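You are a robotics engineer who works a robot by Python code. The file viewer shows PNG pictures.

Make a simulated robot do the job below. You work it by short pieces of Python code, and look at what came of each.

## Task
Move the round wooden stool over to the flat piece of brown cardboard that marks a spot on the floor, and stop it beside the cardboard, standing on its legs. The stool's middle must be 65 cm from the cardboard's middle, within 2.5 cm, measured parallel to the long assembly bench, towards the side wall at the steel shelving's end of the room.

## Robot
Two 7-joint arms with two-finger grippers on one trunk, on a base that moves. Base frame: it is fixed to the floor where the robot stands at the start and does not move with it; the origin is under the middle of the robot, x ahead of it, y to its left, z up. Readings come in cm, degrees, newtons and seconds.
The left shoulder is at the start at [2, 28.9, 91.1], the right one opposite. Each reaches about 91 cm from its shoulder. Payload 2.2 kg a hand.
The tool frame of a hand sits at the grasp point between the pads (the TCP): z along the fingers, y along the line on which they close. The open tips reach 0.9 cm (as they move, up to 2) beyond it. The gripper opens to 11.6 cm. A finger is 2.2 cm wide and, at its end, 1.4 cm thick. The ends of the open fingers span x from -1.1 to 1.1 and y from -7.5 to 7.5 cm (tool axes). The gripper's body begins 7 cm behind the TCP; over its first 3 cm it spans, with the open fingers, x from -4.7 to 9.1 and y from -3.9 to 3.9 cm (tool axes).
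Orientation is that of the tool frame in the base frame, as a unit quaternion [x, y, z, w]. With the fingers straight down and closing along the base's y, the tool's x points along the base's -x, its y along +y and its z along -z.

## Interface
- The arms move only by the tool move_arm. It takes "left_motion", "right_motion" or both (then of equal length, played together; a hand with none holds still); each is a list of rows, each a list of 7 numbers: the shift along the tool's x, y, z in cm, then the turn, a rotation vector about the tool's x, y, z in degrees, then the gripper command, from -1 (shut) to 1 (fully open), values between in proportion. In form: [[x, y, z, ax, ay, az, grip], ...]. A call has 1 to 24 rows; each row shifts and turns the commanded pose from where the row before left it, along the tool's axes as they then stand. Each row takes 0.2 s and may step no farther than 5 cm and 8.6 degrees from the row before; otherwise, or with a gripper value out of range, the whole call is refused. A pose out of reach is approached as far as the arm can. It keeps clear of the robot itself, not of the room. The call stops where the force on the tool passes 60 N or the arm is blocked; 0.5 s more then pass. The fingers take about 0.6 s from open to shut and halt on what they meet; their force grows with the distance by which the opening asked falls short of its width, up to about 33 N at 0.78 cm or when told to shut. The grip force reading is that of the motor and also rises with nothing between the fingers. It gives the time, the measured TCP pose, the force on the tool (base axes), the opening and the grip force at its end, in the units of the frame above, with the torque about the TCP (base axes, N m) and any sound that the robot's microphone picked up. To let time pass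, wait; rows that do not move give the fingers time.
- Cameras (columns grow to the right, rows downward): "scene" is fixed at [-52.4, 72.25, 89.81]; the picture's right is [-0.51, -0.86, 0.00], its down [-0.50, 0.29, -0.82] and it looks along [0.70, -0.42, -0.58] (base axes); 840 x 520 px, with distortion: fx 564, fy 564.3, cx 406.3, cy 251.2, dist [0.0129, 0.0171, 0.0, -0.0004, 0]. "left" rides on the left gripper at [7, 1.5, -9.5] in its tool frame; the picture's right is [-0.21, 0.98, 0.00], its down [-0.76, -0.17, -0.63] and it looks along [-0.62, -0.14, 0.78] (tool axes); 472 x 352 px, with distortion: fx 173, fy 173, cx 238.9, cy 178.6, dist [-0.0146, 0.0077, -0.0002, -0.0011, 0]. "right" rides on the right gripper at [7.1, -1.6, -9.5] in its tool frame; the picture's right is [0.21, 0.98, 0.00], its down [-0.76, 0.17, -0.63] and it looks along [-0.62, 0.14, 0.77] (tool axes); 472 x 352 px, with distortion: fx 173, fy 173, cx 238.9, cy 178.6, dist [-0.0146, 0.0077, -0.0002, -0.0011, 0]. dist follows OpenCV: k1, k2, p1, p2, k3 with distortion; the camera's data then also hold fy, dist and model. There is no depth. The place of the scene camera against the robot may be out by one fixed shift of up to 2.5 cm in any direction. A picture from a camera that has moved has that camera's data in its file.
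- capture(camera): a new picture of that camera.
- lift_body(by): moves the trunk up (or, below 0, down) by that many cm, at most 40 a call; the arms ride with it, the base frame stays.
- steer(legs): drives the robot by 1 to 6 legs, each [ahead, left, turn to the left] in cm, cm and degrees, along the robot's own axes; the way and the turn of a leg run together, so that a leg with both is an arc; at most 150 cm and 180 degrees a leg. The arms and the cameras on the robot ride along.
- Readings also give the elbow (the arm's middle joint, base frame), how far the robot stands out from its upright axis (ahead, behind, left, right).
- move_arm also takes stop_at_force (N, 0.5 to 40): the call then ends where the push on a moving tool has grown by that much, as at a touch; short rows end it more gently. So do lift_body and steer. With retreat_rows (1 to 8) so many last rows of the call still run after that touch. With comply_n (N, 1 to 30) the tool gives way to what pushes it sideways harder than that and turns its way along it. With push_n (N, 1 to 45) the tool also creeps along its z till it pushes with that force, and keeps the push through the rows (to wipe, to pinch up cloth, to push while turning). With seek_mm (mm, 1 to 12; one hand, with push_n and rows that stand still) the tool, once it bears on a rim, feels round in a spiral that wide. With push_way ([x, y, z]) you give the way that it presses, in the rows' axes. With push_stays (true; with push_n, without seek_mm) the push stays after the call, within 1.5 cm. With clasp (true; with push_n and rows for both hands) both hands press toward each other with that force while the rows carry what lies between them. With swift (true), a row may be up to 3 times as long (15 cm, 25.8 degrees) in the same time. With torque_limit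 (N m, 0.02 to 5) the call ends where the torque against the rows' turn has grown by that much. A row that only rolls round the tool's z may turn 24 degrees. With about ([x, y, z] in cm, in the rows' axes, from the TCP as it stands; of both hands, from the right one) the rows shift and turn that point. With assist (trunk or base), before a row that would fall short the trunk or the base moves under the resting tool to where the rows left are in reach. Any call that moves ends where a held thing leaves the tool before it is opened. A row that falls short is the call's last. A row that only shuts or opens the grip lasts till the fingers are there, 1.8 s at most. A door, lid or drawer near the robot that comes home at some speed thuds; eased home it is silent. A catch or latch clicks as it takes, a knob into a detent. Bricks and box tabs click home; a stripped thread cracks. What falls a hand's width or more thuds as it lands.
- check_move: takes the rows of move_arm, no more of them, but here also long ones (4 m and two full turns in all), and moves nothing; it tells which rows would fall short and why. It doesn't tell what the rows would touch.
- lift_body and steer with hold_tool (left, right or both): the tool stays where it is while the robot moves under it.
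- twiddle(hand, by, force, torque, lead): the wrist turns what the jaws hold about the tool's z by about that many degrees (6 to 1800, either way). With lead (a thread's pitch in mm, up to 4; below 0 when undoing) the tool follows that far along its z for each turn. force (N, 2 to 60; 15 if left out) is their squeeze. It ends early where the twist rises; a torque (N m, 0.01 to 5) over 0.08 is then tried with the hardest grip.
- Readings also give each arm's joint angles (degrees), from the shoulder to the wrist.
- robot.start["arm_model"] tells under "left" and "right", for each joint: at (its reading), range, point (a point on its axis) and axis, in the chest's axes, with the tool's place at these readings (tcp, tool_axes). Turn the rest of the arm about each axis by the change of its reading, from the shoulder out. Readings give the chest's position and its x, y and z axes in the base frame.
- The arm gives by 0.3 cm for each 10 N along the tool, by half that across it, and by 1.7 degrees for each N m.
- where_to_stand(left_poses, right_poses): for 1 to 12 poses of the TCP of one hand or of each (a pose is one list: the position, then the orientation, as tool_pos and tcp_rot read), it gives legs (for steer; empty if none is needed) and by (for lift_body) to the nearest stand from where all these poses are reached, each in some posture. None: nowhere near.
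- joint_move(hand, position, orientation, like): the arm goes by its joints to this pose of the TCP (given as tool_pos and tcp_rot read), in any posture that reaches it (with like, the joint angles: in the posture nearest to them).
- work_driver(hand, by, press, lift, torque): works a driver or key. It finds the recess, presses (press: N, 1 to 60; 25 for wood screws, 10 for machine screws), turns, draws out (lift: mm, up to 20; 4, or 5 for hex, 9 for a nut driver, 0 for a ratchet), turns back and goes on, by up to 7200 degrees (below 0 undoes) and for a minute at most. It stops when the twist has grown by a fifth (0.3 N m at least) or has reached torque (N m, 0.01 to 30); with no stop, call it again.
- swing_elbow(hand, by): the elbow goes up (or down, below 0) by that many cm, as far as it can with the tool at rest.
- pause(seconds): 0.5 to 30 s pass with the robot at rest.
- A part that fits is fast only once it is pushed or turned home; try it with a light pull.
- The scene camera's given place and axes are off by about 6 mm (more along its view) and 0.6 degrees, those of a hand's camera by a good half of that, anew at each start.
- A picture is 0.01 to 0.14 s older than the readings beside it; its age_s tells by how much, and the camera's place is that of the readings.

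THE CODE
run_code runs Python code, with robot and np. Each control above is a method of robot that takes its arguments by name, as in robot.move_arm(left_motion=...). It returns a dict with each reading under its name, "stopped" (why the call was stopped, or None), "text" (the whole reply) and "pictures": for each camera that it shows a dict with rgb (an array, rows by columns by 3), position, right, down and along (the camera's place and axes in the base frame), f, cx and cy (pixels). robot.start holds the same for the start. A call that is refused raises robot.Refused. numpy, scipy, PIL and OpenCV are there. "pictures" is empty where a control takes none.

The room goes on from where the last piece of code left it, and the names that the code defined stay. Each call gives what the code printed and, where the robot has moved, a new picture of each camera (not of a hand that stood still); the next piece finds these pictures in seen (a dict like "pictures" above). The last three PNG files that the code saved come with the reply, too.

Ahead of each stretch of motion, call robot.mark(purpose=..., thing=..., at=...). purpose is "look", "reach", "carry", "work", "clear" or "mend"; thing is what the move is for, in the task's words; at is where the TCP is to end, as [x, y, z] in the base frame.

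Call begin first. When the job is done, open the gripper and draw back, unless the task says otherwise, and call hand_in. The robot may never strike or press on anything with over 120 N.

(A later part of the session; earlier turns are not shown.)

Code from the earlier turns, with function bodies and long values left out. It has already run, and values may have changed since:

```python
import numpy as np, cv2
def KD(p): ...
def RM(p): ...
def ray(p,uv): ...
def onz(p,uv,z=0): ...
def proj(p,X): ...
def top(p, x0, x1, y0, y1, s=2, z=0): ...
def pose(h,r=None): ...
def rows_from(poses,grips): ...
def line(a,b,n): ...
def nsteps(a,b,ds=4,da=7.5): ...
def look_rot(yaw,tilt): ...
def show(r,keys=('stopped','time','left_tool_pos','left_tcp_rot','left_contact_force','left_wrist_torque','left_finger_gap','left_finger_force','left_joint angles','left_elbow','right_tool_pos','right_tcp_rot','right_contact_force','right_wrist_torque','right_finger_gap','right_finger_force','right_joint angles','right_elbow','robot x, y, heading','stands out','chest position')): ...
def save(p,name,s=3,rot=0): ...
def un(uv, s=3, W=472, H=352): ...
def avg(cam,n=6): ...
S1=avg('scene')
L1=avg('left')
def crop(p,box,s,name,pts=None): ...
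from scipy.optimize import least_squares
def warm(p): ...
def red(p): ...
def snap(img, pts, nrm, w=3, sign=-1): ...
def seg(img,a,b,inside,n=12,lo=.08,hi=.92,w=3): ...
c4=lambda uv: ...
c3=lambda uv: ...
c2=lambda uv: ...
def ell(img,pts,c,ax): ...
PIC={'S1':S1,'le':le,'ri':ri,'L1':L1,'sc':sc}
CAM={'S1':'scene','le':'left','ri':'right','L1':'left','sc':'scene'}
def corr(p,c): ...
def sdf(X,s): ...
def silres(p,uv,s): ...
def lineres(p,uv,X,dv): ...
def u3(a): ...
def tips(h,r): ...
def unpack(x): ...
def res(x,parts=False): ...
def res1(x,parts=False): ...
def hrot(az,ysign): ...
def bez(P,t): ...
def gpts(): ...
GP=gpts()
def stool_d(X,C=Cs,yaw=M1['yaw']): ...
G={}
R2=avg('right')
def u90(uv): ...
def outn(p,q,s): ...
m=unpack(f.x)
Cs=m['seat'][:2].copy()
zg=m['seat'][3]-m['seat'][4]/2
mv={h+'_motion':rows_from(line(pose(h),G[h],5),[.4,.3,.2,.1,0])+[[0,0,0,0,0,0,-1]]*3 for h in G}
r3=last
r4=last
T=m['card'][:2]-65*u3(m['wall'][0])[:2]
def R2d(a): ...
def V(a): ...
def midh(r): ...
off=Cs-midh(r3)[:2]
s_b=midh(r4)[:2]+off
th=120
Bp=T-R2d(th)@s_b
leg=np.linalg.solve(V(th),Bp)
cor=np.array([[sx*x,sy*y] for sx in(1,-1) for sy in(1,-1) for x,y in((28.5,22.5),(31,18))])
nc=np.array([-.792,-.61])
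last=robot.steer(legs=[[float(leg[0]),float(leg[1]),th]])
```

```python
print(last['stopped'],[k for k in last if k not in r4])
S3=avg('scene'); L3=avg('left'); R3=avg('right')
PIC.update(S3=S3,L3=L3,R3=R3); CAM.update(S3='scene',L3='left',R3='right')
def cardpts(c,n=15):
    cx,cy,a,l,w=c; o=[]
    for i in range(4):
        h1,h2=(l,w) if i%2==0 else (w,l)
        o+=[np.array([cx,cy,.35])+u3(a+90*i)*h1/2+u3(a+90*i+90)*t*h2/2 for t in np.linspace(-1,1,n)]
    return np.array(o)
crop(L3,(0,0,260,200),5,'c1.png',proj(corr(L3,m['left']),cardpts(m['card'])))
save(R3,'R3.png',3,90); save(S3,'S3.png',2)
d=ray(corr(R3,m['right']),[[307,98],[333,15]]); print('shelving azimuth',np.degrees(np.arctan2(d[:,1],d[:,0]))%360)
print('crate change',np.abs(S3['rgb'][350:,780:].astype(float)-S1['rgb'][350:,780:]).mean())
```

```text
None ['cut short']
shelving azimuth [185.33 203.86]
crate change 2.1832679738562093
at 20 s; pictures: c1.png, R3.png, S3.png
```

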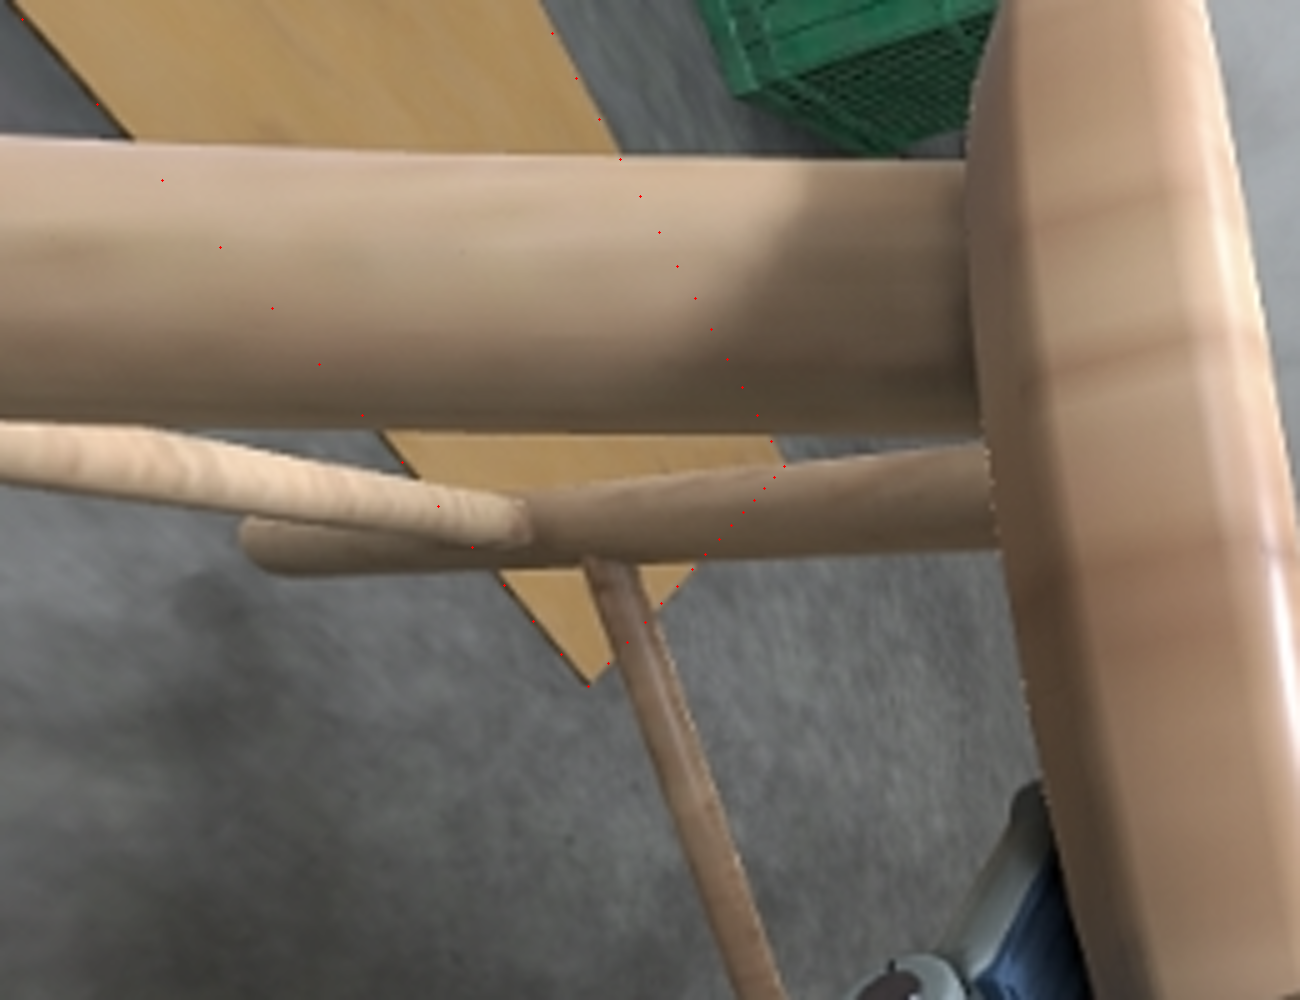

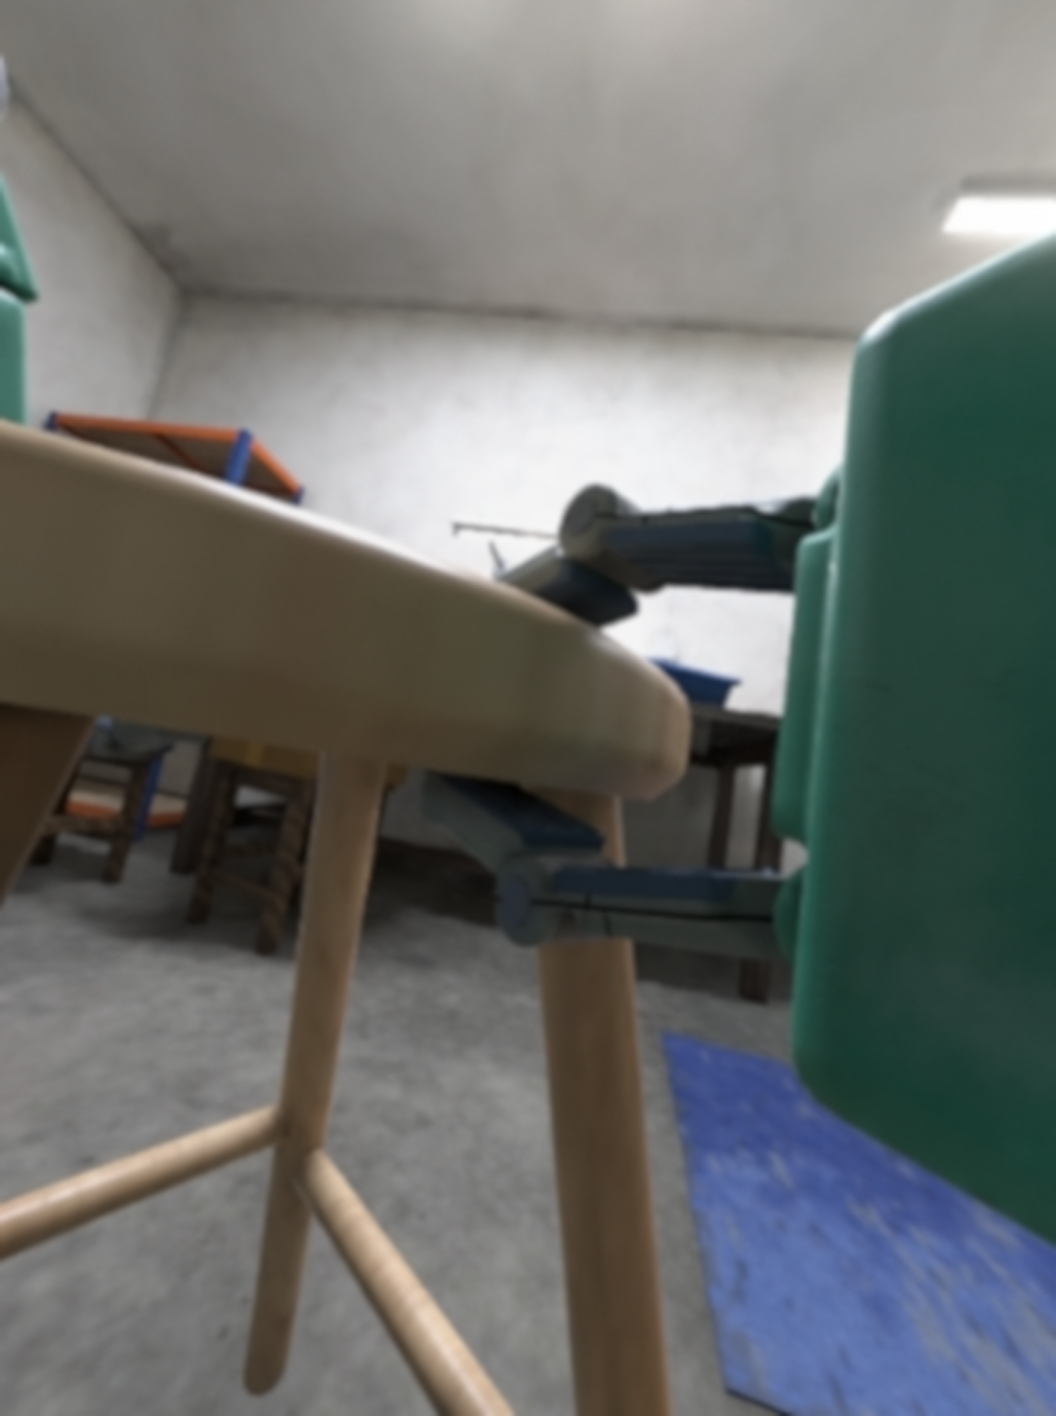

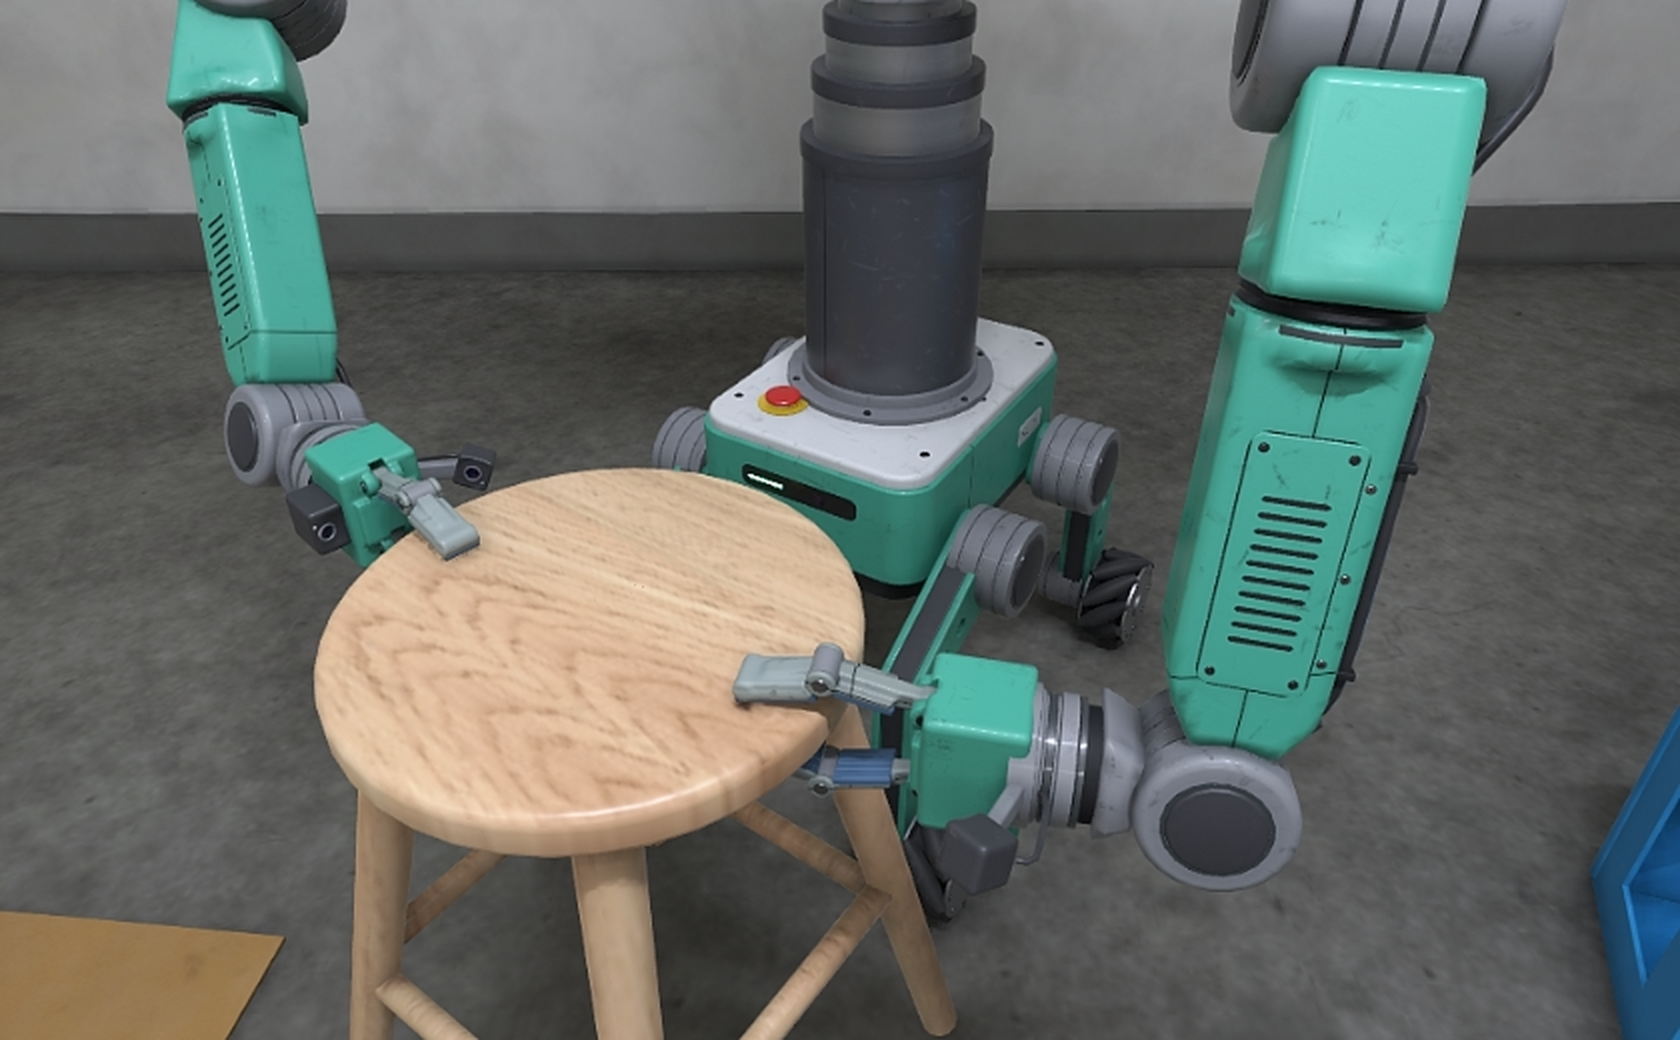

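```python
Sc=corr(S3,m['scene'])
q=c2([[315,680],[330,615],[375,561],[520,483],[620,467],[720,480],[800,517],[850,570],[864,620],[760,797],[690,834],[540,856],[450,842],[350,778],[325,730]])
s0=np.r_[midh(last)[:2],m['seat'][2],m['seat'][3]+6.8,m['seat'][4:]]
q=snap(red(S3),q,outn(Sc,q,s0),2)
g=least_squares(lambda v:silres(Sc,q,np.r_[v[:2],s0[2],v[2],s0[4:]]),[s0[0],s0[1],s0[3]],loss='soft_l1'); print('seat by scene',g.x,g.fun.std(),'by hands',midh(last)[:2]+R2d(117.3)@off,s0[3])
Rc=corr(R3,m['right']); bl=onz(Rc,u90([[183,872],[755,1001]])); print('bench feet',bl,np.degrees(np.arctan2(*(bl[1]-bl[0])[1::-1])))
def hdir(p,uv):
    d=ray(p,uv); n=np.cross(d[0],d[-1]); v=np.cross(n,[0,0,1]); return np.degrees(np.arctan2(v[1],v[0]))%180
print('ceiling edge over the bench',hdir(Rc,u90([[186,293],[850,336]])),'side',hdir(Rc,u90([[10,85],[186,293]])))
print('R2 ceiling',hdir(corr(R2,m['right']),u90([[567,414],[865,0]])),hdir(corr(R2,m['right']),u90([[0,164],[567,414]])))
print('bench foot by L1',onz(corr(L1,m['left']),un([[605,573]])))
dxy=T-(midh(last)[:2]+R2d(117.3)@off); print('shift',dxy)
mv={h+'_motion':rows_from(line(pose(h),(pose(h)[0]+np.r_[dxy,-7.5],pose(h)[1]),6),[-1]*6) for h in G}
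print(robot.check_move(**mv)['text'])
```

```text
seat by scene [-5.94 59.81 52.16] 0.30469900602005207 by hands [-5.97 59.69] 51.83915902070802
bench feet [[-175.83   39.22    0.  ]
 [ -87.42  182.99    0.  ]] 58.41006675808423
ceiling edge over the bench 58.870851529424264 side 148.1300772461383
R2 ceiling 59.40873930401756 149.04066638316993
bench foot by L1 [[-87.73 181.     0.  ]]
shift [-2.55 -1.5 ]
left hand would fall short: row 6 (row 6: the arm is stretched; short by 1.4 cm and 0.0 degrees; the last pose is in reach with the trunk moved by -10.0 cm; with assist the robot looks for a place from which the rows are in reach)
right hand would fall short: row 5, 6 (row 5: the arm is stretched; short by 0.8 cm and 0.0 degrees; the last pose is in reach with the trunk moved by -10.0 cm; with assist the robot looks for a place from which the rows are in reach)
at 20 s; pictures: scene
```

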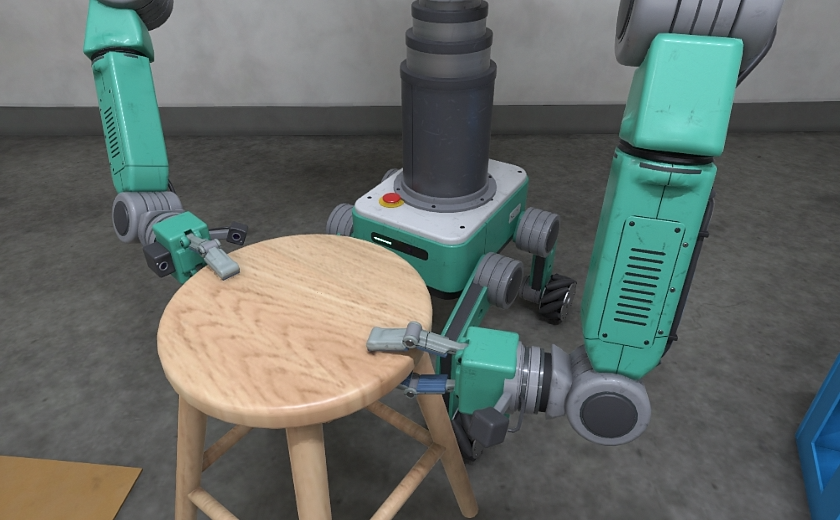

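```python
ub=u3(59.3)[:2]; T=m['card'][:2]-65*ub
dxy=T-np.array([-5.96,59.75]); print(T,dxy)
mv={h+'_motion':rows_from(line(pose(h),(pose(h)[0]+np.r_[dxy,0],pose(h)[1]),4),[-1]*4) for h in G}
ck=robot.check_move(**mv)['text']; print(ck)
assert 'every row' in ck
robot.mark(purpose='carry',thing='the round wooden stool',at=[*map(float,pose('left')[0][:2]+dxy),43.5])
last=robot.move_arm(**mv); print(last['stopped'],midh(last),last['left_contact_force'],last['right_contact_force'])
assert last['stopped'] is None and np.linalg.norm(midh(last)[:2]-T)<.7
last=robot.lift_body(by=-7.0,stop_at_force=24); show(last); print(midh(last)); r6=last
```

```text
[-8.73 58.31] [-2.77 -1.44]
every row is in reach
None [-8.56 58.32 50.55] [2.5, 1.2, -16.0] [-2.3, -1.0, -18.8]
time: 26.5
left_tool_pos: [-19.01, 52.86, 43.49]
left_tcp_rot: [0.26, 0.659, 0.657, 0.256]
left_contact_force: [3.4, 1.6, -15.1]
left_wrist_torque: [0.01, 0.18, 0.03]
left_finger_gap: 3.06
left_finger_force: 32.3
left_joint angles: [68.3, 20.2, 8.3, 53.8, 88.2, -89.8, 105.3]
left_elbow: [-23.78, 29.17, 75.67]
right_tool_pos: [2.01, 63.73, 43.47]
right_tcp_rot: [0.563, -0.43, -0.43, 0.559]
right_contact_force: [-2.4, -2.4, -17.7]
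right_wrist_torque: [0.05, -0.28, 0.06]
right_finger_gap: 3.04
right_finger_force: 33.2
right_joint angles: [56.6, 11.3, 57.7, 50.5, 50.7, -54.0, -69.9]
right_elbow: [42.7, 61.79, 69.95]
trunk travel left (down, up): [-5.4, 43.6]
robot x, y, heading: [27.64, 18.65, 117.3]
stands out: [57.1, 29.9, 50.6, 41.7]
chest position: [27.11, 19.28, 91.07]
chest axes: [[-0.457, 0.8894, -0.0081], [-0.8894, -0.4571, -0.0025], [-0.006, 0.0061, 1.0]]
[-8.5  58.3  43.48]
at 27 s; pictures: scene, right, left
```

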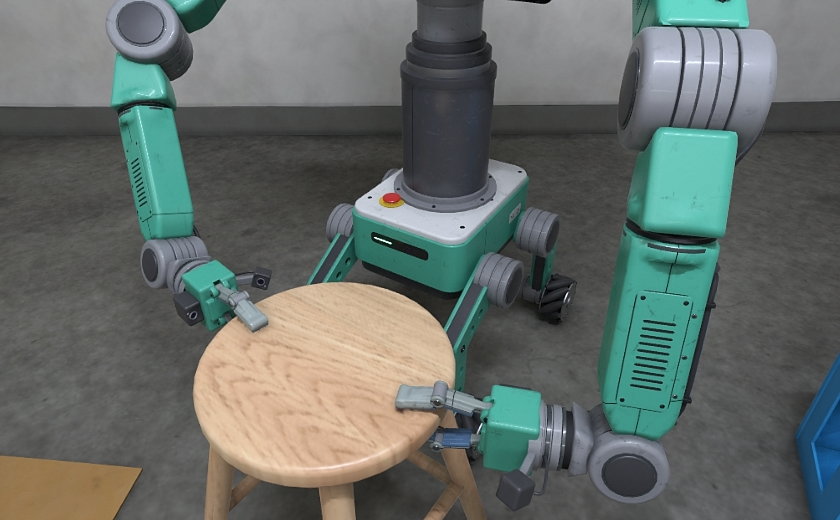

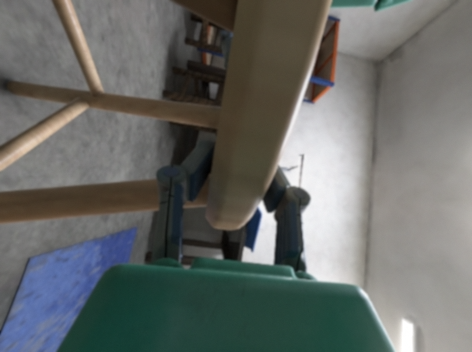

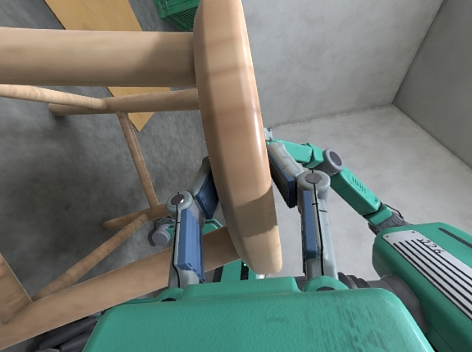

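```python
mv={h+'_motion':rows_from(line(pose(h),(pose(h)[0]+[0,0,-.5],pose(h)[1]),2),[-1]*2) for h in G}
last=robot.move_arm(**mv); show(last); print(midh(last)); r7=last
```

```text
time: 27.2
left_tool_pos: [-19.01, 53.13, 43.43]
left_tcp_rot: [0.259, 0.659, 0.657, 0.258]
left_contact_force: [3.2, 4.2, -6.6]
left_wrist_torque: [-0.31, 0.19, -0.07]
left_finger_gap: 3.06
left_finger_force: 33.0
left_joint angles: [67.5, 19.9, 8.6, 52.3, 88.3, -89.7, 106.2]
left_elbow: [-23.92, 29.14, 75.16]
right_tool_pos: [1.99, 63.88, 43.34]
right_tcp_rot: [0.562, -0.43, -0.429, 0.562]
right_contact_force: [-0.8, 2.5, -9.5]
right_wrist_torque: [-0.09, -0.37, 0.19]
right_finger_gap: 3.04
right_finger_force: 33.0
right_joint angles: [56.1, 10.5, 57.4, 48.2, 50.4, -55.2, -68.7]
right_elbow: [42.84, 61.84, 69.47]
left joints allow a turn about the tool's z of: [280.0, -60.0]
right joints allow a turn about the tool's z of: [240.0, -110.0]
trunk travel left (down, up): [-5.4, 43.6]
robot x, y, heading: [27.64, 18.67, 117.3]
stands out: [57.3, 30.0, 50.5, 41.2]
chest position: [27.14, 19.21, 91.1]
chest axes: [[-0.4569, 0.8895, -0.0069], [-0.8895, -0.4569, -0.0018], [-0.0047, 0.0053, 1.0]]
[-8.51 58.51 43.39]
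at 27 s; pictures: scene
```

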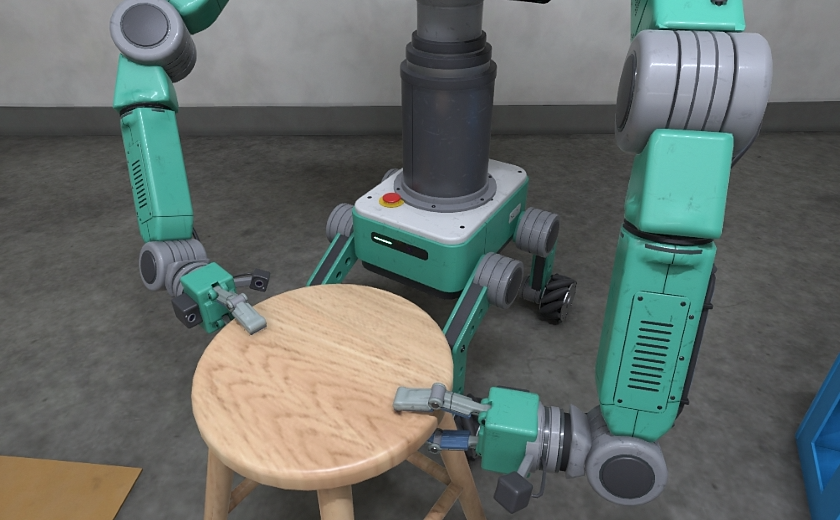

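```python
Cn=midh(last)[:2]+R2d(117.3)@off; mv={}; ends={}
for h in G:
    p,R=pose(h); z=R.apply([0,0,1]); back=-u3(117.3)
    P=[p,p-7*z,p-11*z+2*back,p-12*z+5*back+[0,0,7]]
    ps=[(bez(P,t),R) for t in np.linspace(0,1,9)]; ends[h]=P[3]
    print(h,np.array([stool_d(q+R.apply(GP),Cn,m['yaw']+117.3).min() for q,_ in ps]))
    mv[h+'_motion']=[[0,0,0,0,0,0,1]]*2+rows_from(ps,[1]*8)
ck=robot.check_move(**mv)['text']; print(ck)
assert 'every row' in ck
robot.mark(purpose='clear',thing='the round wooden stool',at=[float(v) for v in ends['left']])
last=robot.move_arm(**mv); show(last); r8=last
```

```text
left [3.5  4.18 4.3  4.96 5.81 6.67 7.48 8.34 9.21]
right [3.95 4.09 4.5  5.24 6.13 6.98 7.72 8.41 9.17]
every row is in reach
time: 32.1
left_tool_pos: [-24.9, 39.69, 50.12]
left_tcp_rot: [0.259, 0.658, 0.658, 0.257]
left_contact_force: [-0.4, 0.4, -0.3]
left_wrist_torque: [-0.01, -0.01, 0.0]
left_finger_gap: 11.42
left_finger_force: 0.1
left_joint angles: [80.4, 34.0, -1.3, 74.6, 77.4, -98.1, 95.3]
left_elbow: [-30.3, 23.87, 82.84]
right_tool_pos: [16.01, 62.41, 50.35]
right_tcp_rot: [0.565, -0.428, -0.429, 0.559]
right_contact_force: [-0.2, 0.6, 0.1]
right_wrist_torque: [-0.01, 0.01, -0.01]
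right_finger_gap: 11.43
right_finger_force: 0.0
right_joint angles: [64.4, 37.6, 56.4, 86.6, 49.2, -48.2, -80.8]
right_elbow: [57.77, 66.7, 76.26]
left joints allow a turn about the tool's z of: [280.0, -70.0]
right joints allow a turn about the tool's z of: [260.0, -160.0]
trunk travel left (down, up): [-5.5, 43.5]
robot x, y, heading: [27.64, 18.65, 117.3]
stands out: [48.1, 30.0, 61.8, 57.3]
chest position: [27.21, 19.03, 91.06]
chest axes: [[-0.457, 0.8894, -0.0039], [-0.8894, -0.457, -0.001], [-0.0027, 0.0031, 1.0]]
at 32 s; pictures: scene, right, left
```

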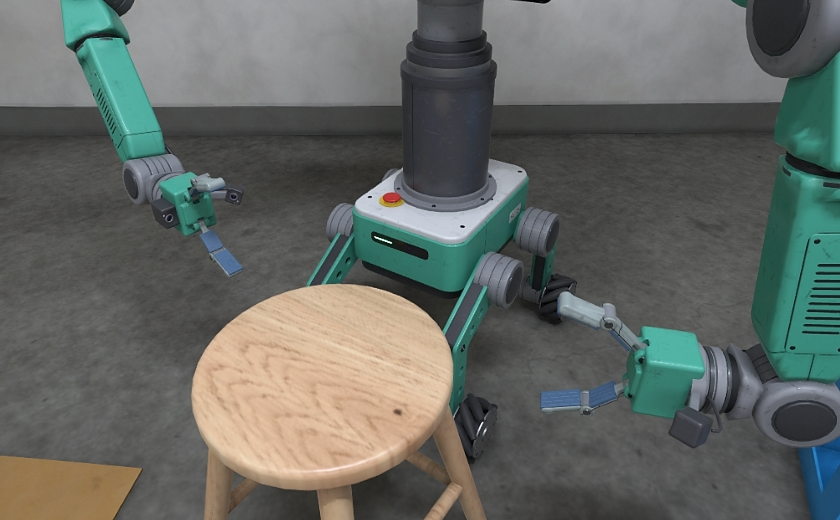

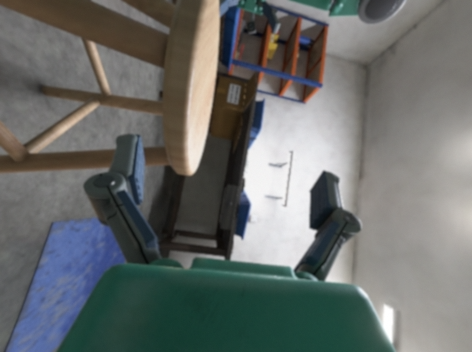

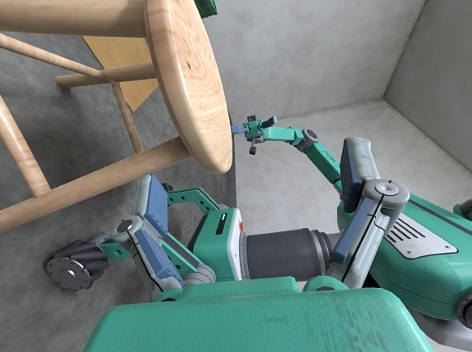

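```python
S4=avg('scene'); L4=avg('left'); Sc=corr(S4,m['scene']); Lc=corr(L4,m['left'])
q=np.array([[192,395],[200,358],[230,321],[280,293],[335,284],[390,292],[430,316],[450,350],[453,385],[390,469],[365,481],[295,490],[255,483],[199,430]],float)
s0=np.r_[Cn,m['seat'][2:]]
q=snap(red(S4),q,outn(Sc,q,s0),3)
g=least_squares(lambda v:silres(Sc,q,np.r_[v[:2],s0[2],v[2],s0[4:]]),[s0[0],s0[1],s0[3]],loss='soft_l1'); print('seat by scene',g.x,g.fun.std(),'by hands',Cn)
d=g.x[:2]-m['card'][:2]; print('along',-d@ub,'across',d@[-ub[1],ub[0]],'distance',np.linalg.norm(d))
ft=[np.r_[g.x[:2],0]+m['rf']*u3(m['yaw']+117.3+45+90*i) for i in range(4)]
rim=[np.r_[g.x[:2],44]+14.5*u3(a) for a in range(0,360,6)]
crop(L4,(0,0,260,200),5,'c1.png',proj(Lc,np.r_[cardpts(m['card'],30),ft,rim]))
```

```text
seat by scene [-8.63 58.5  45.28] 0.14303798347299723 by hands [-8.53 58.4 ]
along 64.78420489209364 across 0.013213230917871277 distance 64.78420623956305
at 32 s; pictures: c1.png
```

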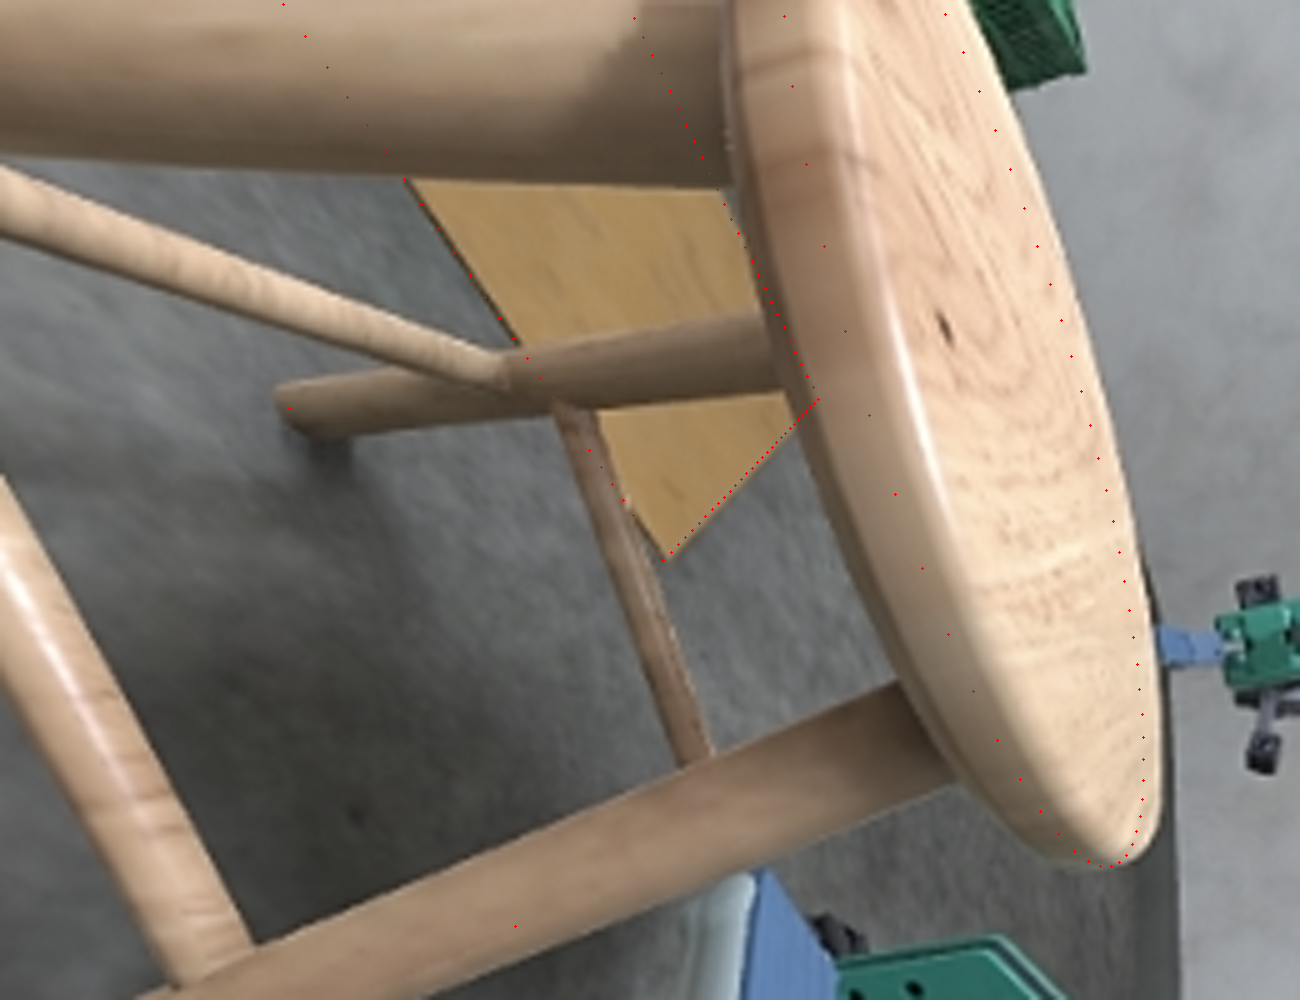

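Request:
hand_in()

```text
Handed in.
```

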